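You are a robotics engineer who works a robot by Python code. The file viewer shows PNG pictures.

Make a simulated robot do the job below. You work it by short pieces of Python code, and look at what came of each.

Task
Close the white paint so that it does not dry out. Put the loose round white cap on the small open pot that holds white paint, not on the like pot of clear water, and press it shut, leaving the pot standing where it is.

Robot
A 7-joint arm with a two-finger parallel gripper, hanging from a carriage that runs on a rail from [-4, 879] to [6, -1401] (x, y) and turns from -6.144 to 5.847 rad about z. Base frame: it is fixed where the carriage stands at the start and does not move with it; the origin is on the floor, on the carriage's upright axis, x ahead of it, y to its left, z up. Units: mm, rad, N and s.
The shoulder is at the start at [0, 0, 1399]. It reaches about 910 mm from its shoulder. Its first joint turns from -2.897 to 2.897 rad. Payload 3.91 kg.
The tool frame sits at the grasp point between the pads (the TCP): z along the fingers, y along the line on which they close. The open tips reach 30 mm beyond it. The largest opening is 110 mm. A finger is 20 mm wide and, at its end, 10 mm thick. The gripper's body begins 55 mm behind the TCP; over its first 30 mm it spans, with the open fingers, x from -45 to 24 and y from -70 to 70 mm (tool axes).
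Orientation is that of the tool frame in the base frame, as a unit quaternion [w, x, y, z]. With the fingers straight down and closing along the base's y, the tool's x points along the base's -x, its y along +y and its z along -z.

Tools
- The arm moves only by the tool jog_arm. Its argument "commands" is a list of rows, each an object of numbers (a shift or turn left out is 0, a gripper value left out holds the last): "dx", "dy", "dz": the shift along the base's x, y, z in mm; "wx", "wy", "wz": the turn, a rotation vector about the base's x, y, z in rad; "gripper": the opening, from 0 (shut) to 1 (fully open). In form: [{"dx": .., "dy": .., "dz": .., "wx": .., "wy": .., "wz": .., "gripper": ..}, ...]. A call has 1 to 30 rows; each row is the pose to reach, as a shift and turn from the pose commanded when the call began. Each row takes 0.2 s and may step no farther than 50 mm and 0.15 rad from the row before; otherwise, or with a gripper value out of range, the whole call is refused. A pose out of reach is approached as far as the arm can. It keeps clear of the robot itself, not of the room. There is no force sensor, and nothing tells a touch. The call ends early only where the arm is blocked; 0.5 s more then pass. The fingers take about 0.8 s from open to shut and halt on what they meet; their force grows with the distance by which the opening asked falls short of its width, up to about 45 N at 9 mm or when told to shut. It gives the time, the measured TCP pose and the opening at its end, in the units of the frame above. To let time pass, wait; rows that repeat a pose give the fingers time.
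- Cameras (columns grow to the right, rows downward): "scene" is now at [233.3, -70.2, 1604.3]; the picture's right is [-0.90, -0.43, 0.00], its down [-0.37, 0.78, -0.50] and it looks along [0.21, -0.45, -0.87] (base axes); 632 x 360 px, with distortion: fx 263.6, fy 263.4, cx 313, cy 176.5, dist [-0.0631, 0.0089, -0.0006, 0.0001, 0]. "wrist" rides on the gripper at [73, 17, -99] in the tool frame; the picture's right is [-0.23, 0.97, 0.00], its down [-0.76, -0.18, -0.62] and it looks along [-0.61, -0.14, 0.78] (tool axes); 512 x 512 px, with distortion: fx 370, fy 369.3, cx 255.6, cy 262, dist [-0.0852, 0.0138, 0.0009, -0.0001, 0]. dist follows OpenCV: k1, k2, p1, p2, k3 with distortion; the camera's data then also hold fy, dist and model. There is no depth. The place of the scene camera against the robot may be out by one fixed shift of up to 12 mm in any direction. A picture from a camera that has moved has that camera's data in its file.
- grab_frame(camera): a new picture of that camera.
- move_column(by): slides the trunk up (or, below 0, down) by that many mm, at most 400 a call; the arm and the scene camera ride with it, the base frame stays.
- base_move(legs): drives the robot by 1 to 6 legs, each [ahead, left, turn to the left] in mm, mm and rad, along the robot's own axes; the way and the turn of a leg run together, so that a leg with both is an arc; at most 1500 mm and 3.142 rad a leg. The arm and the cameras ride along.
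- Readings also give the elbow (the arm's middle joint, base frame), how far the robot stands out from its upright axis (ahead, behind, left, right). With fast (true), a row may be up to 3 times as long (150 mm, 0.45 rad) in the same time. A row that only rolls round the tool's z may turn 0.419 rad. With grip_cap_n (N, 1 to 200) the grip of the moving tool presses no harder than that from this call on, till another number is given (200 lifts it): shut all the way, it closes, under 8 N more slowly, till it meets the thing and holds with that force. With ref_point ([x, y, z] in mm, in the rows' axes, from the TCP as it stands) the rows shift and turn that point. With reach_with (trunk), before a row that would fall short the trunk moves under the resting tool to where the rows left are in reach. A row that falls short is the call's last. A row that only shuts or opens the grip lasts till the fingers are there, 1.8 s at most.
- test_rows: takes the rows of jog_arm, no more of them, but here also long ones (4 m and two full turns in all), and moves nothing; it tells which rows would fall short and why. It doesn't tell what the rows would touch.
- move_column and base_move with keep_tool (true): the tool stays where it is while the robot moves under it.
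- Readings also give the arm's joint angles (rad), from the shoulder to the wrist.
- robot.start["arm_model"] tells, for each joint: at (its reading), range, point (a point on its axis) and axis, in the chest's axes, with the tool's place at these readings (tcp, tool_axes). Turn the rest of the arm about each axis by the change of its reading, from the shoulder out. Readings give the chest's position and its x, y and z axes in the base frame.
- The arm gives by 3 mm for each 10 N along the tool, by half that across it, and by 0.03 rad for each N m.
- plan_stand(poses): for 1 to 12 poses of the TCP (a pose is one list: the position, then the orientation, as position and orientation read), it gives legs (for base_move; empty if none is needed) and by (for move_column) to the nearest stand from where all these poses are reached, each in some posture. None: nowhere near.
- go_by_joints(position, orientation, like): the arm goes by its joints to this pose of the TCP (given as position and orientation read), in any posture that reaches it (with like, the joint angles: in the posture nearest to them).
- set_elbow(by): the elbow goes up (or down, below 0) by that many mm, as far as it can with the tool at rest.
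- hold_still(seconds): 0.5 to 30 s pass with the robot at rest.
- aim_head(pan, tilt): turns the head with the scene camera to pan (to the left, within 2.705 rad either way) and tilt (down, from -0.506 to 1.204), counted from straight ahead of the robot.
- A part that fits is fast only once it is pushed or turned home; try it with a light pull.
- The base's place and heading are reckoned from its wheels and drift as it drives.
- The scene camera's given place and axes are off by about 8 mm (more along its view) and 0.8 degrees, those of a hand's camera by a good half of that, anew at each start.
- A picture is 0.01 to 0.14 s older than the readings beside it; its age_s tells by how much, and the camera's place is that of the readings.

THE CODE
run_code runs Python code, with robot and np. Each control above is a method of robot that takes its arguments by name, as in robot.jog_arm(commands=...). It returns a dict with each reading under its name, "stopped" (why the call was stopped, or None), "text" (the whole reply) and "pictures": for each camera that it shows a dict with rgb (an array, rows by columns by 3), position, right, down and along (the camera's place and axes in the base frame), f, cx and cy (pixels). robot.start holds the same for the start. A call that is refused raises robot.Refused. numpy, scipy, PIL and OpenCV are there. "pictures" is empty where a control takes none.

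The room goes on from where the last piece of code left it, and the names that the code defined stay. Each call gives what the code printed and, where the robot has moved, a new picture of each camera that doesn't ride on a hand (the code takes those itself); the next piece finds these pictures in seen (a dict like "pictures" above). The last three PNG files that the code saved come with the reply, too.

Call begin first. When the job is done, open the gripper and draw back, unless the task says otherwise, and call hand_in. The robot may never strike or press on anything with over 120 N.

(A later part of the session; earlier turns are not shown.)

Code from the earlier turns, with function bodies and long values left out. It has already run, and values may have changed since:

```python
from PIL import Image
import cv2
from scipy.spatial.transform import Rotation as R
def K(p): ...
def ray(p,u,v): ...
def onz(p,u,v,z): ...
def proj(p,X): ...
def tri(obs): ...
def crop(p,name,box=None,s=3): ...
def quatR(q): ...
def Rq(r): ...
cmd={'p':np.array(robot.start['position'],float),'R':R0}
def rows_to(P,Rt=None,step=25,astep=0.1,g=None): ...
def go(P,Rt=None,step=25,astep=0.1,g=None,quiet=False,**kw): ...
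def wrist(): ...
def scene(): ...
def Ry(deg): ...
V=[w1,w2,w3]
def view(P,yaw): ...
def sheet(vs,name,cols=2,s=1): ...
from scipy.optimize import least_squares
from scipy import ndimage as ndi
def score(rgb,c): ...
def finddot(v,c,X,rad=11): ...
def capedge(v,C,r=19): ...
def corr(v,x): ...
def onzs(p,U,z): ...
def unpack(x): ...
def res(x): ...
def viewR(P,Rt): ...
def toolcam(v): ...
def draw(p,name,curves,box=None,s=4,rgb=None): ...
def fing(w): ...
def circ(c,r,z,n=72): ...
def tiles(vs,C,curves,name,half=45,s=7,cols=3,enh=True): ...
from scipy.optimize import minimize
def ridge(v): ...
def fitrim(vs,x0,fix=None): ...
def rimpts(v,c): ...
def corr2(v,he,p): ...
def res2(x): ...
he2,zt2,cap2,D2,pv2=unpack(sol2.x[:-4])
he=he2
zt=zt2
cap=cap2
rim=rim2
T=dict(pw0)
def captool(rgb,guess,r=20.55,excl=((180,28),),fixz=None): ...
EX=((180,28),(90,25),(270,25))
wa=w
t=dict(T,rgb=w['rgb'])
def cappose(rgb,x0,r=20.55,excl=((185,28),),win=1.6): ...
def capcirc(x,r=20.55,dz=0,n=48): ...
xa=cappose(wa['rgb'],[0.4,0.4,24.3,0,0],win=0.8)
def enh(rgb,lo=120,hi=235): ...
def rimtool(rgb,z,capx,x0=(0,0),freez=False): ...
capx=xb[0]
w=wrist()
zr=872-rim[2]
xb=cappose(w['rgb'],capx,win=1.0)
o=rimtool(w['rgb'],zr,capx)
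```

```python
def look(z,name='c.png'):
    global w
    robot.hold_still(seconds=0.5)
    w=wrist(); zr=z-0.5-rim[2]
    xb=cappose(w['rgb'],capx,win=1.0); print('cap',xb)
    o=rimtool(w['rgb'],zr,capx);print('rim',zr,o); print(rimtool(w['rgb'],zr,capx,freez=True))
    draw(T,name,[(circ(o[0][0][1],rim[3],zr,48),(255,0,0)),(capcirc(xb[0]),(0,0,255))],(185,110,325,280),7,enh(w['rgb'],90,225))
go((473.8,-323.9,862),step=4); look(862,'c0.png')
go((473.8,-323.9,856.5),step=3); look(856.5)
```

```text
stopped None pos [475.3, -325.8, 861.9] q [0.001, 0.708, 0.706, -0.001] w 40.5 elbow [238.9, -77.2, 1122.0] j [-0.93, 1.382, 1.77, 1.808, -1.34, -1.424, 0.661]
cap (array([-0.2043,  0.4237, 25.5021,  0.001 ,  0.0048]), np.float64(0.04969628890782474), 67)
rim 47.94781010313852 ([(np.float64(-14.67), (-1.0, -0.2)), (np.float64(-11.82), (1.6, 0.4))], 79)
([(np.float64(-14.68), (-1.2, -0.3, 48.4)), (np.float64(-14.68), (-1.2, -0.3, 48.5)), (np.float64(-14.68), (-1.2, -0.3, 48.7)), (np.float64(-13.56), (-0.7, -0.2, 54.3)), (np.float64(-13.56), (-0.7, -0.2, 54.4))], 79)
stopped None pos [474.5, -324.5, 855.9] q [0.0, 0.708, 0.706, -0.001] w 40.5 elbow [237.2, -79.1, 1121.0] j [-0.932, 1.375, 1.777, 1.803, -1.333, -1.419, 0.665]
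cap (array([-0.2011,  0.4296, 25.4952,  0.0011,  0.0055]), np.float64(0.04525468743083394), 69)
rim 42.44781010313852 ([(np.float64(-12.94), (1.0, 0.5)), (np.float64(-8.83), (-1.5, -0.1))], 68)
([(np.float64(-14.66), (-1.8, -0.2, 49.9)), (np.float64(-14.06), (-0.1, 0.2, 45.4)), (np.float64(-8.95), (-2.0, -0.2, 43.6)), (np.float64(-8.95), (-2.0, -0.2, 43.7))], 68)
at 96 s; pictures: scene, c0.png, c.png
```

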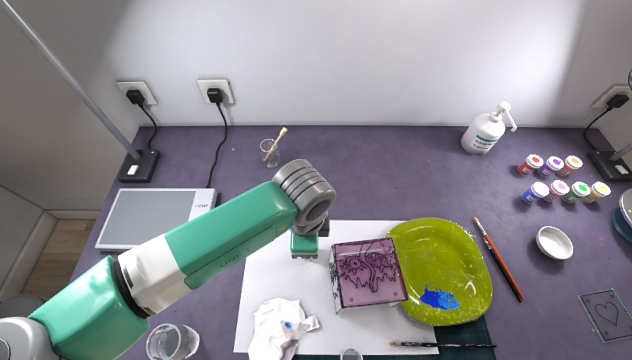

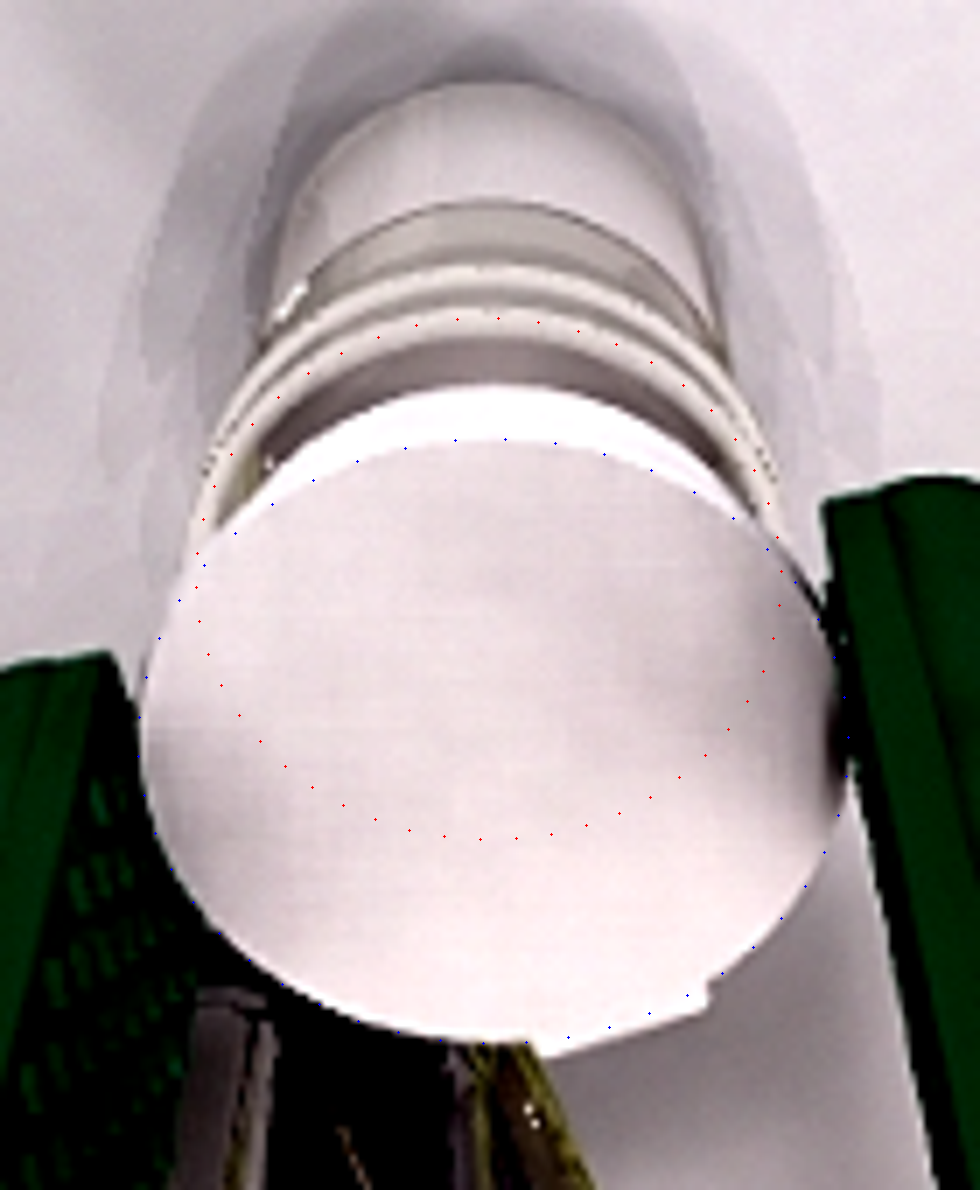

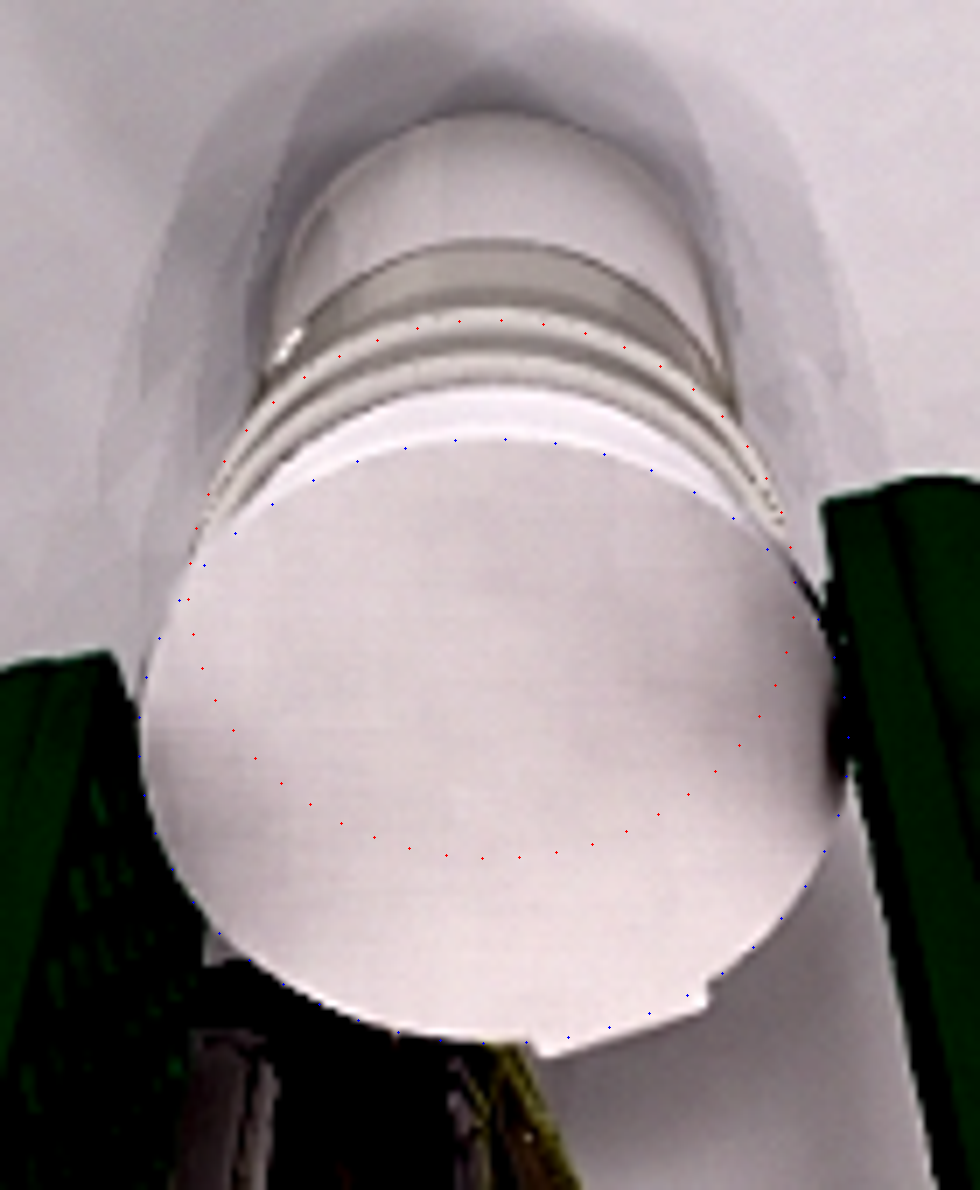

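```python
go((473.3,-325.1,855),step=3); look(855,'c0.png')
```

```text
stopped None pos [472.6, -326.0, 855.2] q [0.0, 0.708, 0.706, -0.001] w 40.5 elbow [237.2, -82.2, 1121.7] j [-0.932, 1.374, 1.778, 1.806, -1.33, -1.419, 0.66]
cap (array([-0.2205,  0.4256, 25.5254,  0.0004,  0.0047]), np.float64(0.037326687141082004), 68)
rim 40.94781010313852 ([(np.float64(-15.81), (2.1, 1.6)), (np.float64(-14.57), (-0.5, 0.9))], 58)
([(np.float64(-16.95), (-0.0, 1.0, 46.8)), (np.float64(-14.77), (-1.8, 0.5, 44.5)), (np.float64(-14.75), (-1.5, 0.6, 43.6)), (np.float64(-14.62), (-0.8, 0.7, 41.8)), (np.float64(-14.6), (-0.6, 0.8, 41.3))], 58)
at 97 s; pictures: scene, c0.png
```

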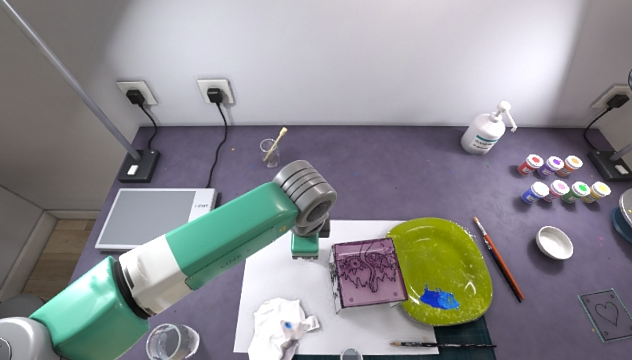

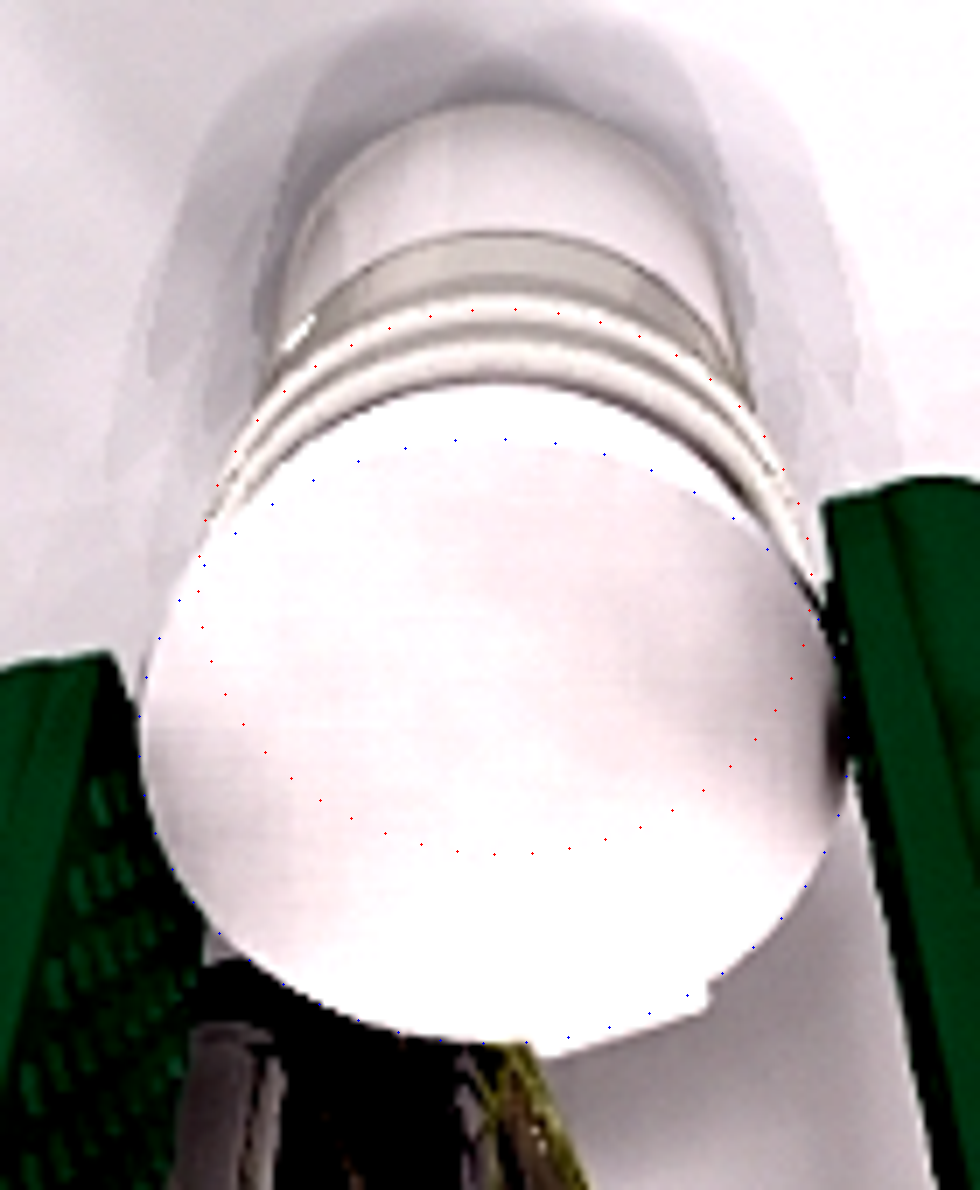

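```python
def look2(names=None):
    global w
    r=robot.hold_still(seconds=0.5)
    w=wrist(); xb=cappose(w['rgb'],capx,win=1.2); print('cap',xb,r['position'],r['gripper_width'])
    return draw(T,None,[(capcirc(capx),(0,0,255))],(185,110,325,280),6,enh(w['rgb'],90,250))
go((473.5,-325.2,850),step=2); i1=look2()
go((473.5,-325.2,847),step=2); i2=look2()
Image.fromarray(np.hstack([i1,i2])).save('c.png')
```

```text
stopped None pos [474.1, -324.4, 851.1] q [0.001, 0.708, 0.706, -0.001] w 40.5 elbow [235.2, -77.1, 1122.3] j [-0.929, 1.381, 1.794, 1.798, -1.333, -1.4, 0.663]
cap (array([-0.1917,  0.4227, 25.4654, -0.0001,  0.0078]), np.float64(0.033210747565124876), 69) [474.0, -324.5, 851.1] 40.5
stopped None pos [474.4, -325.2, 849.2] q [0.001, 0.708, 0.706, -0.001] w 40.8 elbow [239.1, -82.4, 1121.6] j [-0.927, 1.377, 1.796, 1.799, -1.328, -1.398, 0.66]
cap (array([-0.2843,  0.4564, 24.7319, -0.0048,  0.1913]), np.float64(0.04288626178036914), 72) [474.1, -324.6, 848.1] 40.2
at 100 s; pictures: scene, c.png
```

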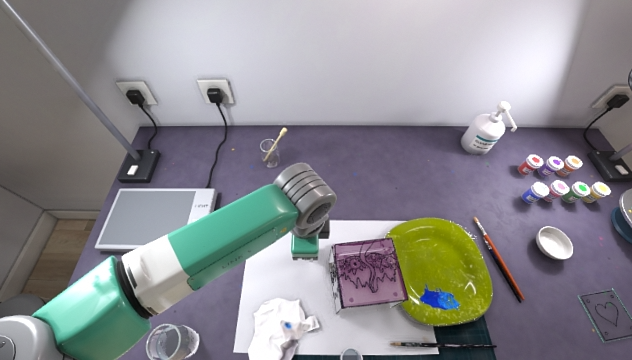

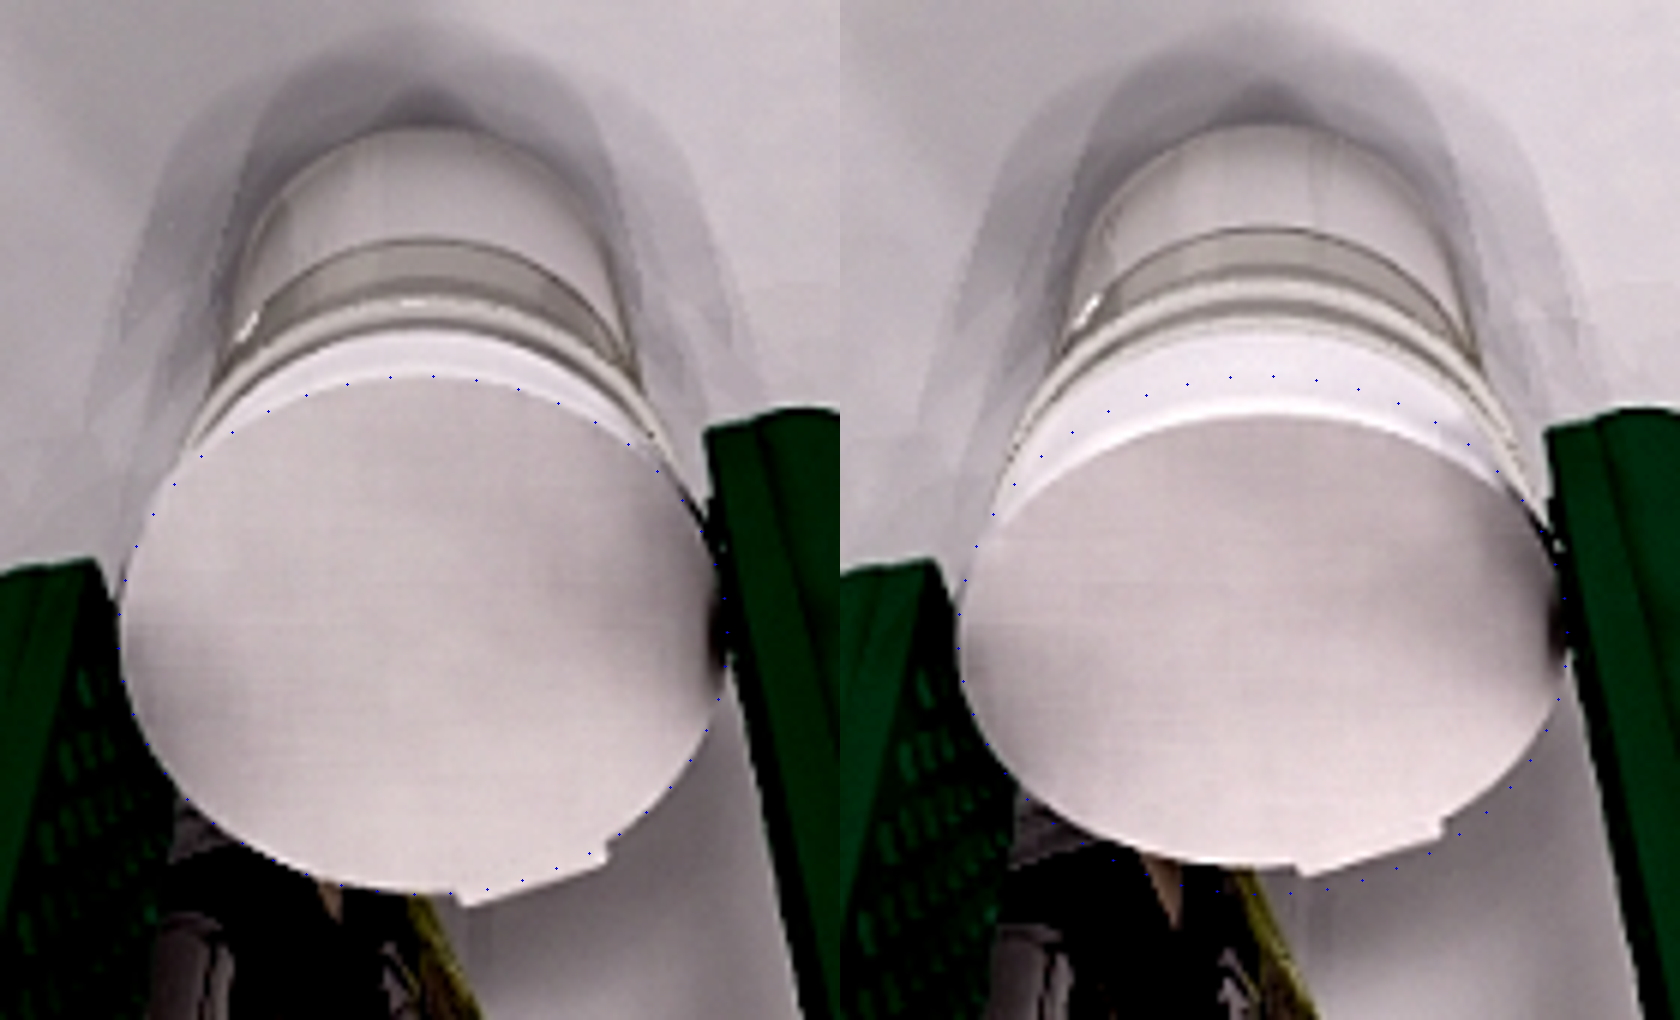

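```python
wt=w
go((473.5,-325.2,853),step=1.5); i1=look2(); wt1=w
go((473.5,-325.2,872),step=4); i2=look2(); wt2=w
Image.fromarray(np.hstack([i1,i2])).save('c.png')
# plug outline from the pictures of the cap on the desk
ims=[]
for i in (13,14,12):
    v=corr2(V[i],he,pv2[i]); u=proj(v,cap[:3]-[0,0,5])[0].astype(int); g=(255*(v['rgb']/255.)**0.6).astype(np.uint8)
    ims.append(draw(v,None,[(circ(cap,17,zt,48),(255,0,0)),(circ(cap,18,zt,48),(0,255,0))],(u[0]-45,u[1]-45,u[0]+45,u[1]+45),7,g))
Image.fromarray(np.hstack(ims)).save('d.png')
```

```text
stopped None pos [472.9, -325.6, 853.3] q [0.0, 0.708, 0.706, -0.002] w 40.2 elbow [236.3, -81.2, 1122.7] j [-0.93, 1.381, 1.791, 1.805, -1.333, -1.405, 0.66]
cap (array([-0.3919,  0.433 , 24.8849, -0.0045,  0.1941]), np.float64(0.048924372071173394), 71) [472.9, -325.6, 853.3] 40.2
stopped None pos [473.7, -325.2, 872.1] q [0.0, 0.708, 0.706, -0.002] w 40.2 elbow [238.4, -77.7, 1133.7] j [-0.934, 1.403, 1.756, 1.822, -1.363, -1.435, 0.658]
cap (array([-0.263 ,  0.451 , 24.6933, -0.0076,  0.196 ]), np.float64(0.04144844935337488), 69) [473.7, -325.3, 872.1] 40.2
at 103 s; pictures: scene, c.png, d.png
```

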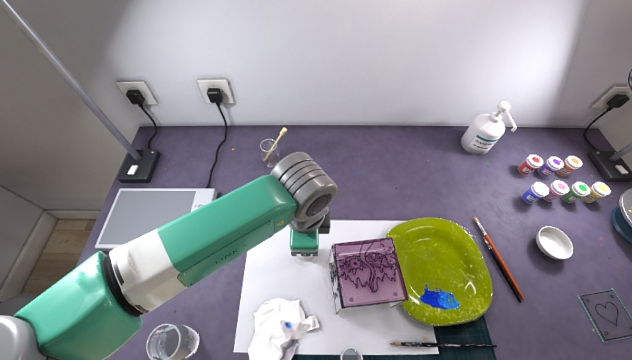

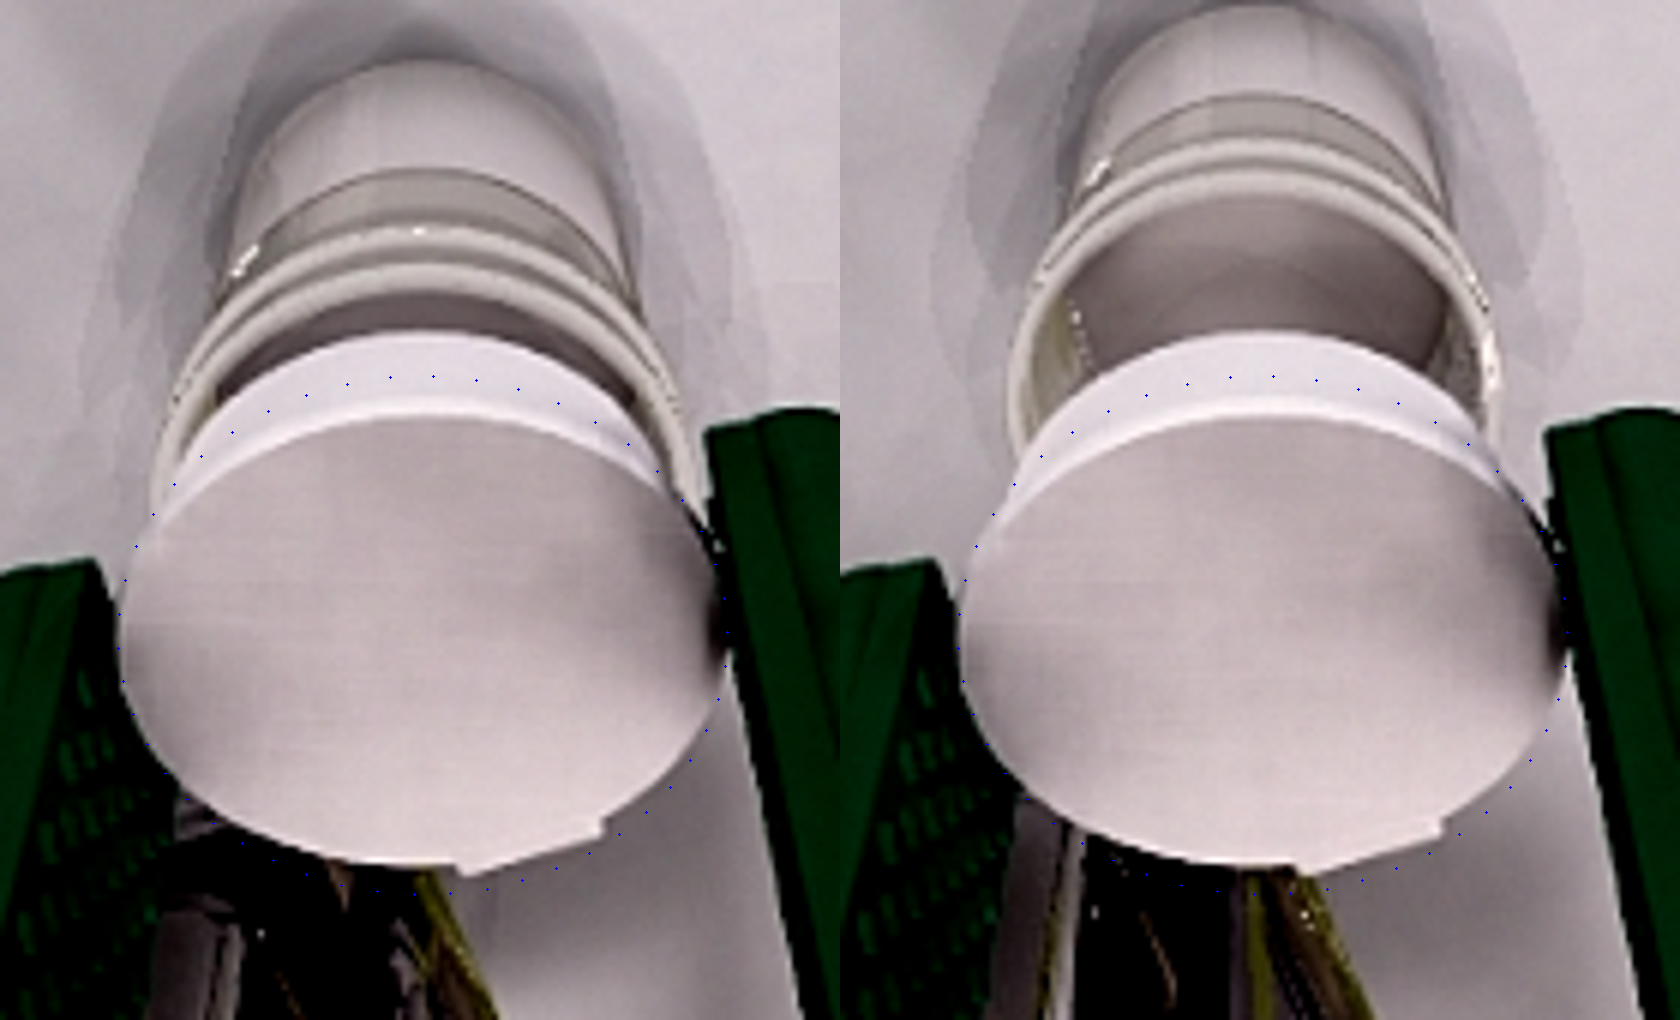

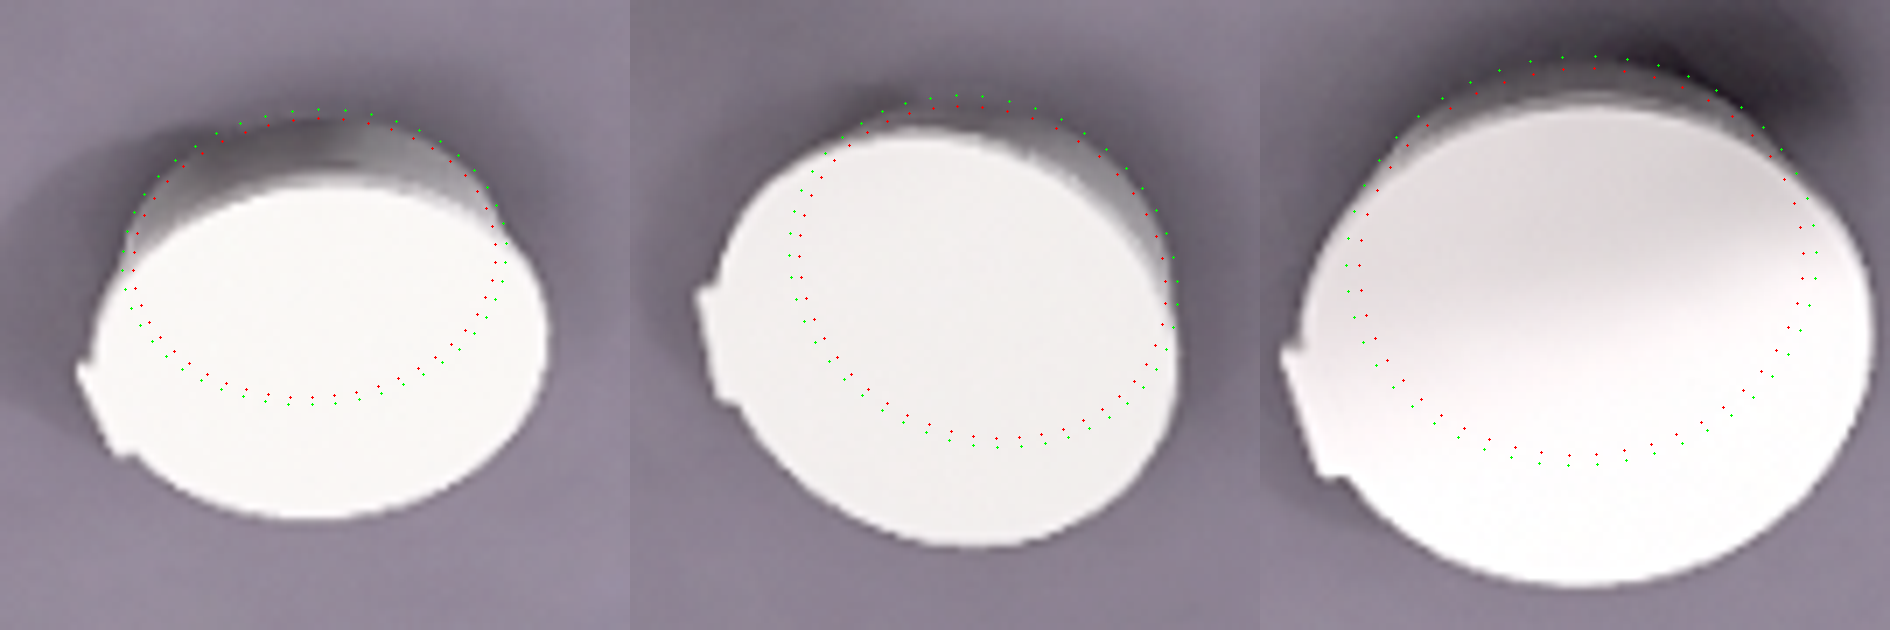

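```python
def edgepts(rgb,Pc,Rr,r,angs,win=1.2,sign=0):
    g=ndi.gaussian_filter(rgb.astype(float).mean(2),0.4); pts=[]
    for a_ in angs:
        dvec=Rr.apply([np.cos(np.radians(a_)),np.sin(np.radians(a_)),0])
        P=proj(T,Pc+np.linspace(r-win,r+win,81)[:,None]*dvec)
        val=ndi.map_coordinates(g,[P[:,1],P[:,0]],order=3); d=(val[6:]-val[:-6]); d=d*sign if sign else abs(d); j=d.argmax()
        if 0<j<len(d)-1 and d[j]>2: pts.append(P[j+3])
    return np.array(pts)
def planepts(pts,Pc,nn):
    n=cv2.undistortPoints(np.array(pts).reshape(-1,1,2),K(T),np.array(T['dist']))[:,0]; dd=n[:,:1]*T['right']+n[:,1:]*T['down']+T['along']
    return T['position']+dd*(((Pc-T['position'])@nn)/(dd@nn))[:,None]
capt=cappose(wt2['rgb'],[-0.3,0.44,24.8,0,0.19],win=1.0)[0]; print(capt)
Rr=R.from_rotvec([capt[3],capt[4],0]); nn=Rr.apply([0,0,1])
pts=edgepts(wt2['rgb'],capt[:3]+12.8*nn,Rr,17.5,np.arange(-50,70,3),1.5,-1)
for L in (11.5,12,12.8,13.5):
    Pc=capt[:3]+L*nn; d=np.linalg.norm(planepts(pts,Pc,nn)-Pc,axis=1); print(L,d.round(1))
I=R.identity()
for ww,z in ((wt2,872),(wt1,853)):
    zr=z-rim[2]; o=rimtool(ww['rgb'],zr,capt,(2,0.5)); print(o); print(rimtool(ww['rgb'],zr,capt,(2,0.5),True))
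    c=np.array([*o[0][0][1],zr])
    pi=edgepts(ww['rgb'],c,I,18.2,np.arange(-70,90,4),1.0,1); print(np.linalg.norm(planepts(pi,c,np.array([0,0,1.]))-c,axis=1).round(1))
    po=edgepts(ww['rgb'],c,I,19.8,np.arange(-70,90,4),0.9,-1); print(np.linalg.norm(planepts(po,c,np.array([0,0,1.]))-c,axis=1).round(1))
```

```text
[-0.3201  0.4596 24.7704 -0.0063  0.1952]
11.5 [19.  18.2 18.3 18.4 18.4 18.4 18.4 18.4 18.5 18.6 18.4 18.5 18.5 18.5 18.6 18.6 18.6 18.7 18.6 18.7 18.7 18.7 18.6 18.7 18.7 18.6 18.7 18.6 18.6
 18.6 18.5 18.5 18.5 18.4 18.4 18.4 18.4 18.4 18.4 18.3]
12 [18.8 18.  18.2 18.2 18.2 18.2 18.2 18.2 18.3 18.3 18.1 18.2 18.2 18.2 18.3 18.3 18.3 18.3 18.2 18.4 18.3 18.3 18.3 18.3 18.3 18.2 18.4 18.2 18.3
 18.3 18.2 18.2 18.2 18.2 18.2 18.2 18.2 18.2 18.2 18.1]
12.8 [18.6 17.8 17.9 17.9 17.9 17.8 17.8 17.8 17.8 17.8 17.7 17.7 17.7 17.7 17.8 17.8 17.7 17.8 17.7 17.8 17.8 17.8 17.7 17.8 17.8 17.7 17.8 17.7 17.8
 17.8 17.7 17.8 17.8 17.8 17.8 17.8 17.8 17.9 17.9 17.9]
13.5 [18.5 17.6 17.6 17.6 17.6 17.5 17.5 17.4 17.5 17.5 17.3 17.3 17.3 17.2 17.3 17.3 17.3 17.3 17.2 17.3 17.3 17.3 17.2 17.3 17.3 17.2 17.4 17.3 17.4
 17.4 17.3 17.4 17.4 17.4 17.5 17.5 17.5 17.6 17.6 17.7]
([(np.float64(-13.65), (1.9, 0.0)), (np.float64(-9.68), (4.3, 0.6))], 95)
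([(np.float64(-13.91), (1.4, -0.1, 60.0)), (np.float64(-13.87), (1.6, -0.0, 59.5)), (np.float64(-12.67), (1.6, 0.0, 66.6))], 95)
[18.5 17.7 17.9 18.1 18.2 18.1 18.3 18.  18.  18.  18.1 17.9 17.9 17.9 18.1 18.1 18.1 18.  18.1 18.2 18.1 18.1 18.1 18.3 18.1 18.1 18.1 18.1 18.
 18.  18.1 18.1 18.1 17.9 18.2 18.2 18.3 18.4 18.4 18.4]
[19.4 19.5 19.4 19.4 19.5 19.5 20.2 20.3 19.5 19.5 19.6 19.6 19.7 19.8 19.8 19.8 19.8 19.9 19.8 19.9 19.9 19.8 19.9 19.9 19.9 19.9 19.8 19.8 19.8
 19.8 19.7 19.7 19.6 20.5 19.5 19.6 19.9 19.6]
([(np.float64(-15.1), (2.2, 1.0)), (np.float64(-12.5), (4.7, 1.7)), (np.float64(-1.45), (0.3, 2.5))], 72)
([(np.float64(-15.1), (2.3, 1.1, 39.1)), (np.float64(-15.1), (2.3, 1.1, 39.3)), (np.float64(-15.06), (2.0, 0.9, 40.0)), (np.float64(-14.11), (2.1, 1.0, 46.8)), (np.float64(-1.52), (-0.0, 2.5, 39.3))], 72)
[18.9 18.3 18.3 18.2 18.  17.6 18.  17.9 17.9 17.9 17.9 17.9 17.8 17.7 17.8 17.8 17.9 17.8 17.9 17.9 17.9 17.8 17.8 17.9 17.8 17.9 17.9 17.9 17.9
 17.9 17.9 18.  18.  18.5 18.1 18.3 18.3 18.3]
[19.6 19.7 19.6 19.5 19.5 20.  19.5 19.4 19.5 19.6 19.6 19.6 19.7 19.8 19.8 19.8 19.6 19.7 19.7 19.8 19.7 19.7 19.8 19.8 19.7 19.7 19.7 19.7 19.8
 19.8 19.8 19.6 19.6 19.6 19.6 20.5 19.6 19.6 19.6]
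at 103 s; pictures: none, as the robot has not moved
```

```python
rimc=np.array([473.8,-323.5,813.5])
Pf=capt[:3]+12.8*nn+Rr.apply([-17.8,0,0]); print(Pf)
def pose_for(dy,depth,tilt,dx=0):
    # dy: plug's low edge from the far inner wall; tilt: cap tilt left, degrees
    Rt=R.from_euler('x',-(capt[4]-np.radians(tilt)))*Ry(-90)
    piv=rimc+[dx,-18.15+dy,-depth]
    return piv-Rt.apply(Pf),Rt
for a_ in [(1.8,2.3,11.2),(-1,3,6),(-1,4,1)]:
    P,Rt=pose_for(*a_); print(P,Rt.apply(nn),Rt.apply([0,0,1]))
capx=capt
P,Rt=pose_for(1.8,-3,11.2); go(P,Rt,step=4)
P,Rt=pose_for(1.8,2.3,11.2); go(P,Rt,step=1.5); i1=look2()
print(rimtool(w['rgb'],P[2]-rim[2],capt,(1,0.5)))
Image.fromarray(i1).save('c.png')
```

```text
[-15.2986   0.5508  40.7803]
[ 473.2492 -324.5607  851.9838] [ 0.0063  0.1942 -0.9809] [ 0.      0.0002 -1.    ]
[ 473.2492 -323.7273  849.7302] [ 0.0063  0.1045 -0.9945] [ 0.     -0.0904 -0.9959]
[ 473.2492 -320.3802  846.9317] [ 0.0063  0.0175 -0.9998] [-0.     -0.1769 -0.9842]
stopped None pos [474.6, -325.0, 857.6] q [0.0, 0.708, 0.706, -0.002] w 40.2 elbow [240.5, -78.5, 1123.1] j [-0.93, 1.381, 1.777, 1.805, -1.337, -1.417, 0.661]
stopped None pos [473.9, -325.1, 851.2] q [0.0, 0.708, 0.706, -0.002] w 40.2 elbow [237.4, -77.9, 1118.1] j [-0.93, 1.372, 1.784, 1.799, -1.328, -1.412, 0.663]
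cap (array([-0.3681,  0.4328, 24.8455, -0.0056,  0.1939]), np.float64(0.05781359465788327), 71) [473.9, -325.0, 851.2] 40.2
([(np.float64(-13.6), (2.1, 0.2)), (np.float64(-13.59), (2.1, 0.2)), (np.float64(-12.65), (-1.9, 0.1)), (np.float64(-5.67), (1.0, 2.3))], 47)
at 106 s; pictures: scene, c.png
```

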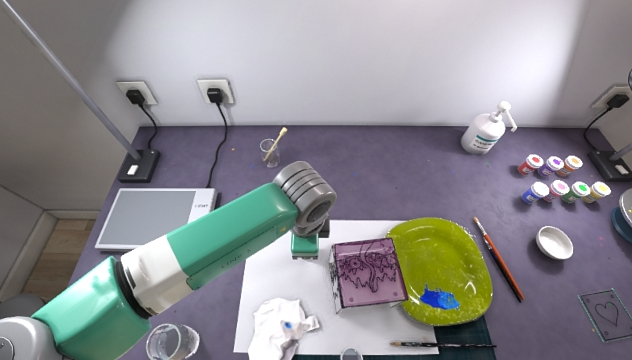

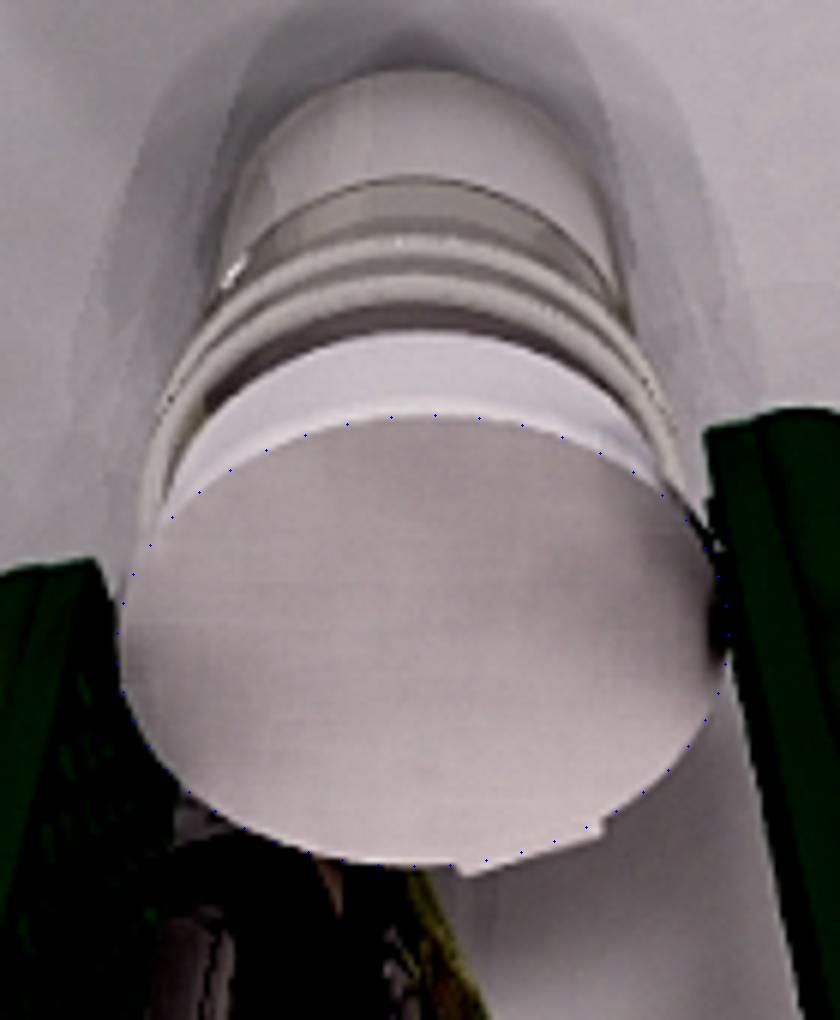

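```python
P,Rt=pose_for(0,2.5,11.2,-0.3); go(P,Rt,step=1)
P,Rt=pose_for(-0.4,3,7,-0.3); go(P,Rt,step=1,astep=0.015); i1=look2()
Image.fromarray(i1).save('c.png')
```

```text
stopped None pos [472.8, -326.3, 852.1] q [0.0, 0.708, 0.706, -0.001] w 40.2 elbow [237.4, -77.9, 1118.1] j [-0.929, 1.37, 1.785, 1.803, -1.325, -1.412, 0.658]
stopped None pos [474.3, -325.3, 849.0] q [0.028, 0.708, 0.705, -0.026] w 40.2 elbow [224.3, -73.1, 1112.0] j [-0.965, 1.342, 1.77, 1.796, -1.351, -1.377, 0.71]
cap (array([-0.3382,  0.4293, 24.7987, -0.0054,  0.1943]), np.float64(0.05661767664433803), 72) [474.3, -325.1, 849.0] 40.2
at 109 s; pictures: scene, c.png
```

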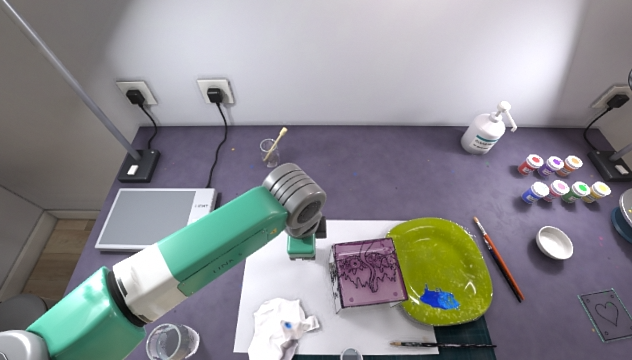

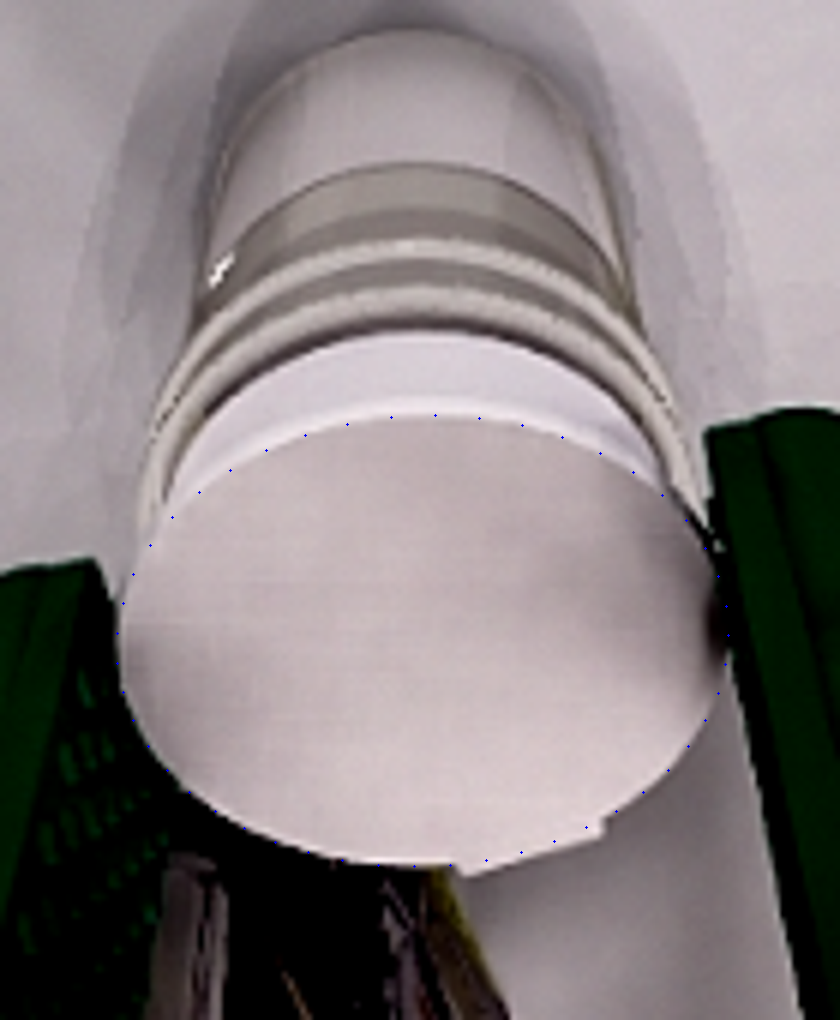

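```python
P,Rt=pose_for(-0.8,3.5,3,-0.3); go(P,Rt,step=1,astep=0.015); i1=look2()
xb=cappose(w['rgb'],capx,win=1.2)[0]
i2=i1*0
if abs(xb[4]-capt[4])<0.04:
    P,Rt=pose_for(-0.5,4.5,0.5,-0.3); go(P,Rt,step=1,astep=0.015); i2=look2()
Image.fromarray(np.hstack([i1,i2])).save('c.png')
```

```text
stopped None pos [474.0, -323.4, 848.2] q [0.049, 0.707, 0.704, -0.05] w 40.2 elbow [217.7, -65.7, 1106.5] j [-0.997, 1.325, 1.766, 1.785, -1.384, -1.337, 0.763]
cap (array([-0.3241,  0.4303, 24.7857, -0.0057,  0.1947]), np.float64(0.05776248545659435), 72) [473.9, -323.4, 848.0] 40.2
stopped None pos [472.5, -320.3, 845.3] q [0.064, 0.705, 0.703, -0.064] w 40.2 elbow [210.0, -63.8, 1101.4] j [-1.023, 1.306, 1.759, 1.778, -1.401, -1.318, 0.799]
cap (array([-0.2415,  0.4575, 24.6625, -0.0076,  0.1965]), np.float64(0.05943363938586188), 71) [472.6, -320.4, 845.5] 40.2
at 112 s; pictures: scene, c.png
```

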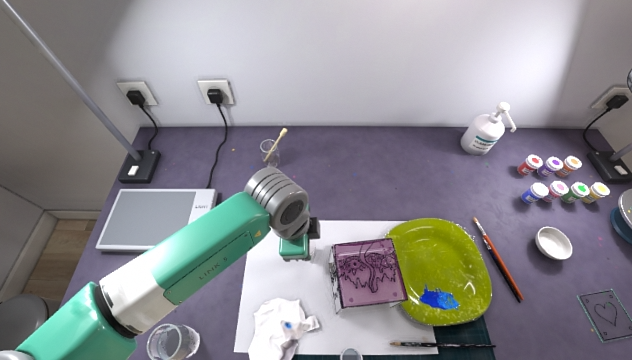

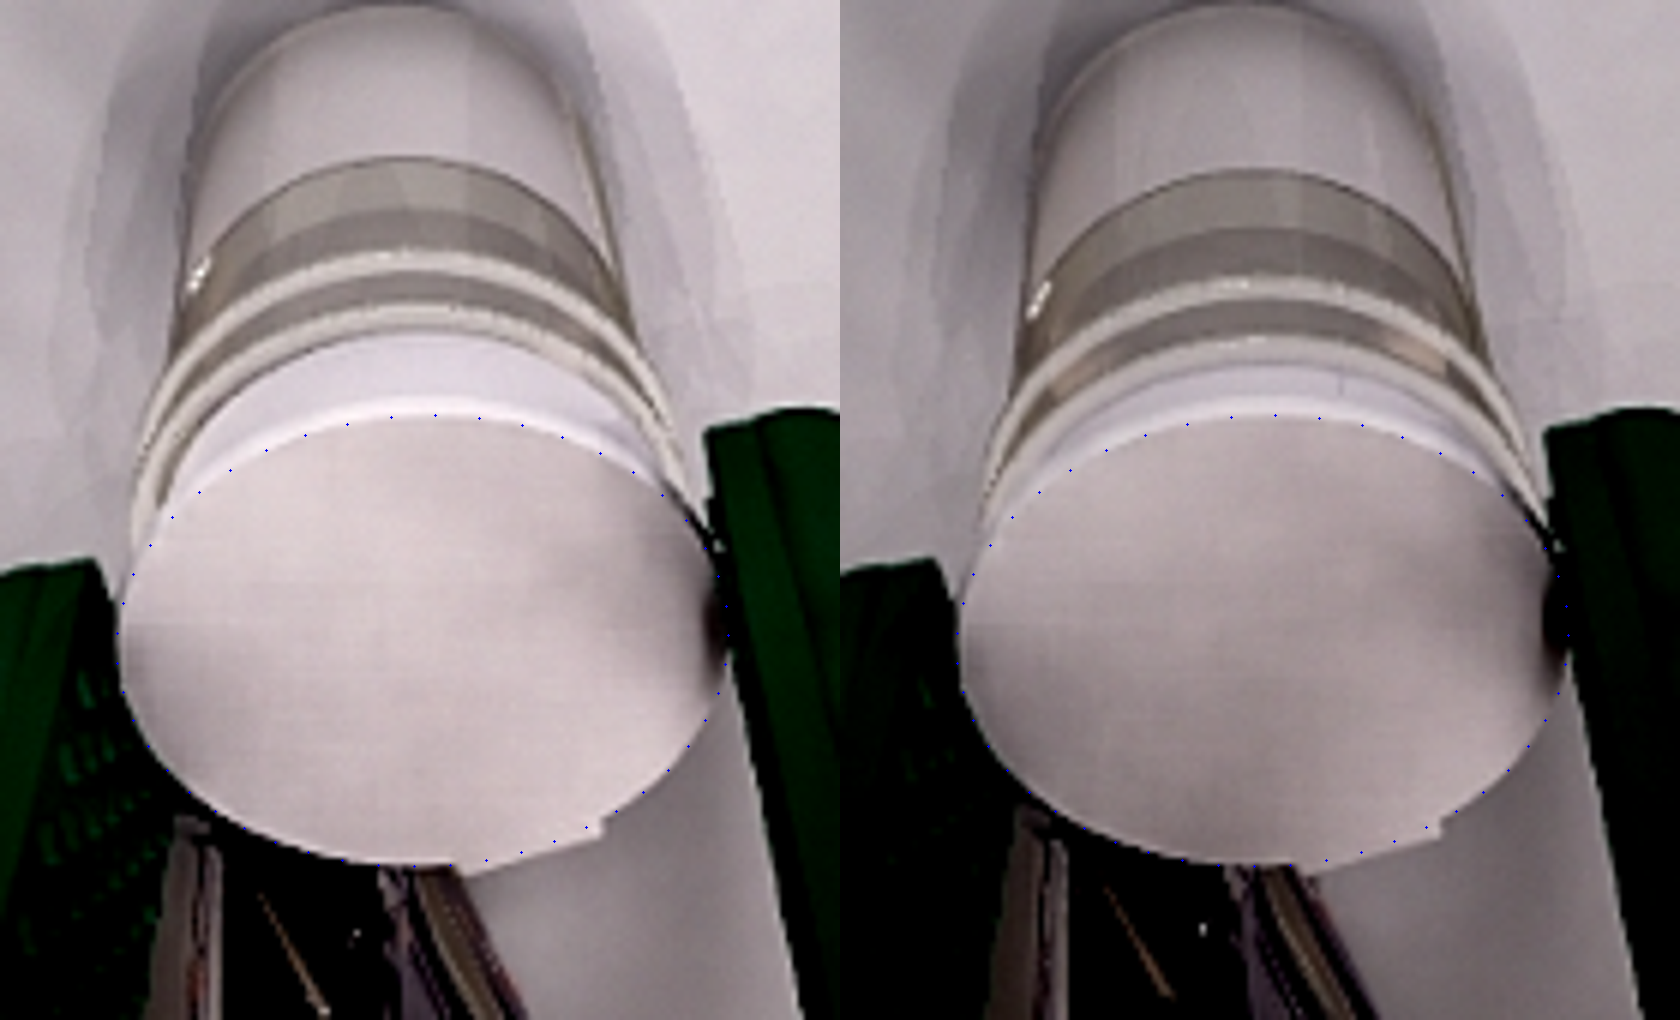

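```python
r=robot.jog_arm(commands=[{'gripper':0.40},{'gripper':0.45},{'gripper':0.52},{'gripper':0.56}]); print(r['gripper_width'])
robot.hold_still(seconds=0.5)
w=wrist(); i1=draw(T,None,[(capcirc(capx),(0,0,255))],(185,110,325,280),6,enh(w['rgb'],90,250)); wr=w
go(cmd['p']+[0,3,25],step=5)
go((473.8,-323.5,875),Ry(-90),step=5,astep=0.04); robot.hold_still(seconds=0.5)
w=wrist(); wu=w
i2=draw(T,None,[],(185,90,325,260),6,enh(w['rgb'],90,250))
Image.fromarray(np.hstack([i1,i2])).save('c.png')
```

```text
61.8
stopped None pos [471.5, -317.7, 870.4] q [0.064, 0.705, 0.703, -0.064] w 61.8 elbow [208.6, -57.3, 1112.4] j [-1.033, 1.333, 1.721, 1.808, -1.435, -1.354, 0.791]
stopped None pos [473.5, -325.8, 876.3] q [0.0, 0.708, 0.707, 0.0] w 61.8 elbow [235.9, -76.4, 1134.3] j [-0.935, 1.398, 1.752, 1.824, -1.356, -1.442, 0.653]
at 117 s; pictures: scene, c.png
```

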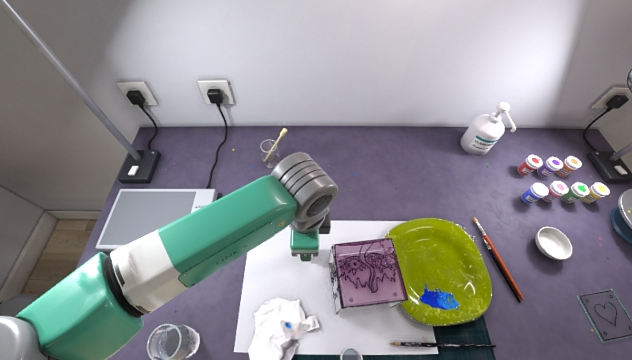

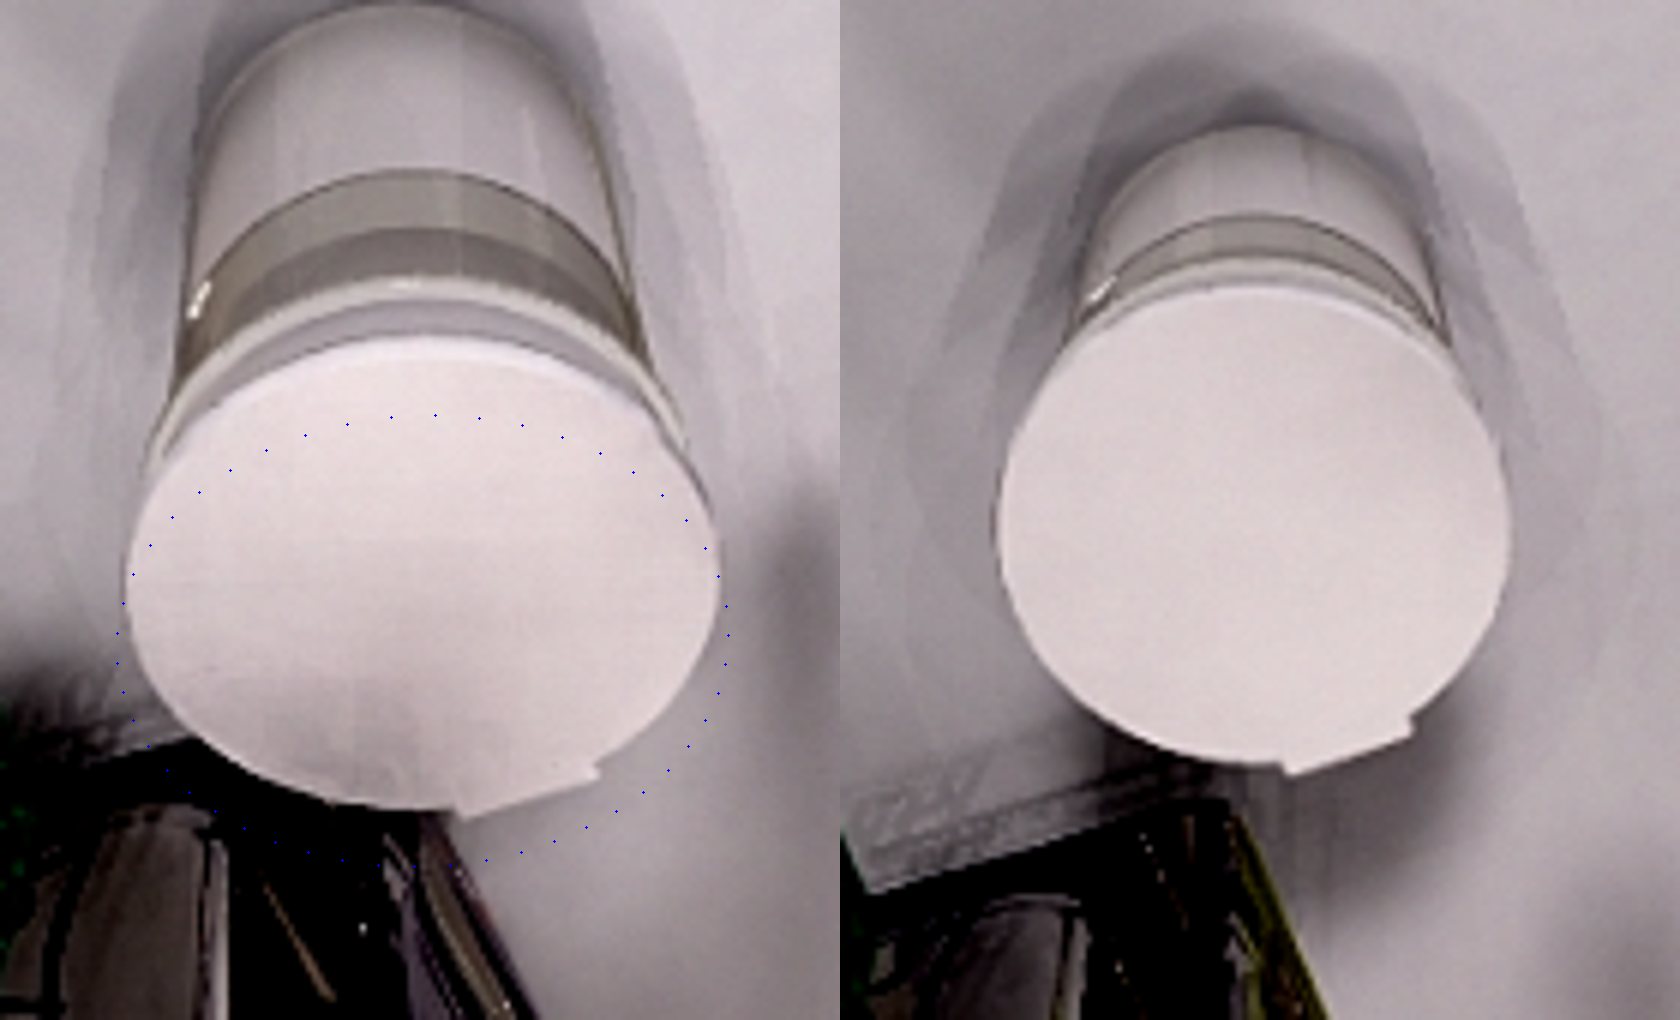

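```python
xr=cappose(wr['rgb'],[0.8,0.4,30,0,0.18],win=1.5); print(xr)
best=None
for x_ in (-1,0,1):
    xu=cappose(wu['rgb'],[x_,0.2,58.5,0,0],win=1.5); print(xu)
def tool2base(v,X):
    vc=corr(v,he); A=np.stack([vc['right'],vc['down'],vc['along']],1)@np.stack([T['right'],T['down'],T['along']],1).T
    return vc['position']+A@(np.array(X)-T['position'])
print(tool2base(wr,xr[0][:3]),tool2base(wu,xu[0][:3]))
r=robot.jog_arm(commands=[{'gripper':0.0}],grip_cap_n=30); print(r['gripper_width'])
Image.fromarray(np.hstack([draw(T,None,[(capcirc(xr[0]),(255,0,0))],(185,110,325,280),6,enh(wr['rgb'],90,250)),draw(T,None,[(capcirc(xu[0]),(255,0,0))],(185,90,325,260),6,enh(wu['rgb'],90,250))])).save('c.png')
```

```text
(array([ 1.0894,  0.7127, 31.1807,  0.0094,  0.1278]), np.float64(0.08295128022840714), 76)
(array([ 0.3839, -0.3486, 60.8557,  0.0028, -0.051 ]), np.float64(0.07063615857886418), 73)
(array([ 0.3807, -0.3534, 60.8657,  0.0019, -0.0505]), np.float64(0.06780044465234525), 73)
(array([ 0.3696, -0.3459, 60.8825,  0.004 , -0.0512]), np.float64(0.07197183018669406), 73)
[ 473.7355 -325.9857  814.8071] [ 473.6865 -326.0548  814.2269]
0.1
at 119 s; pictures: scene, c.png
```

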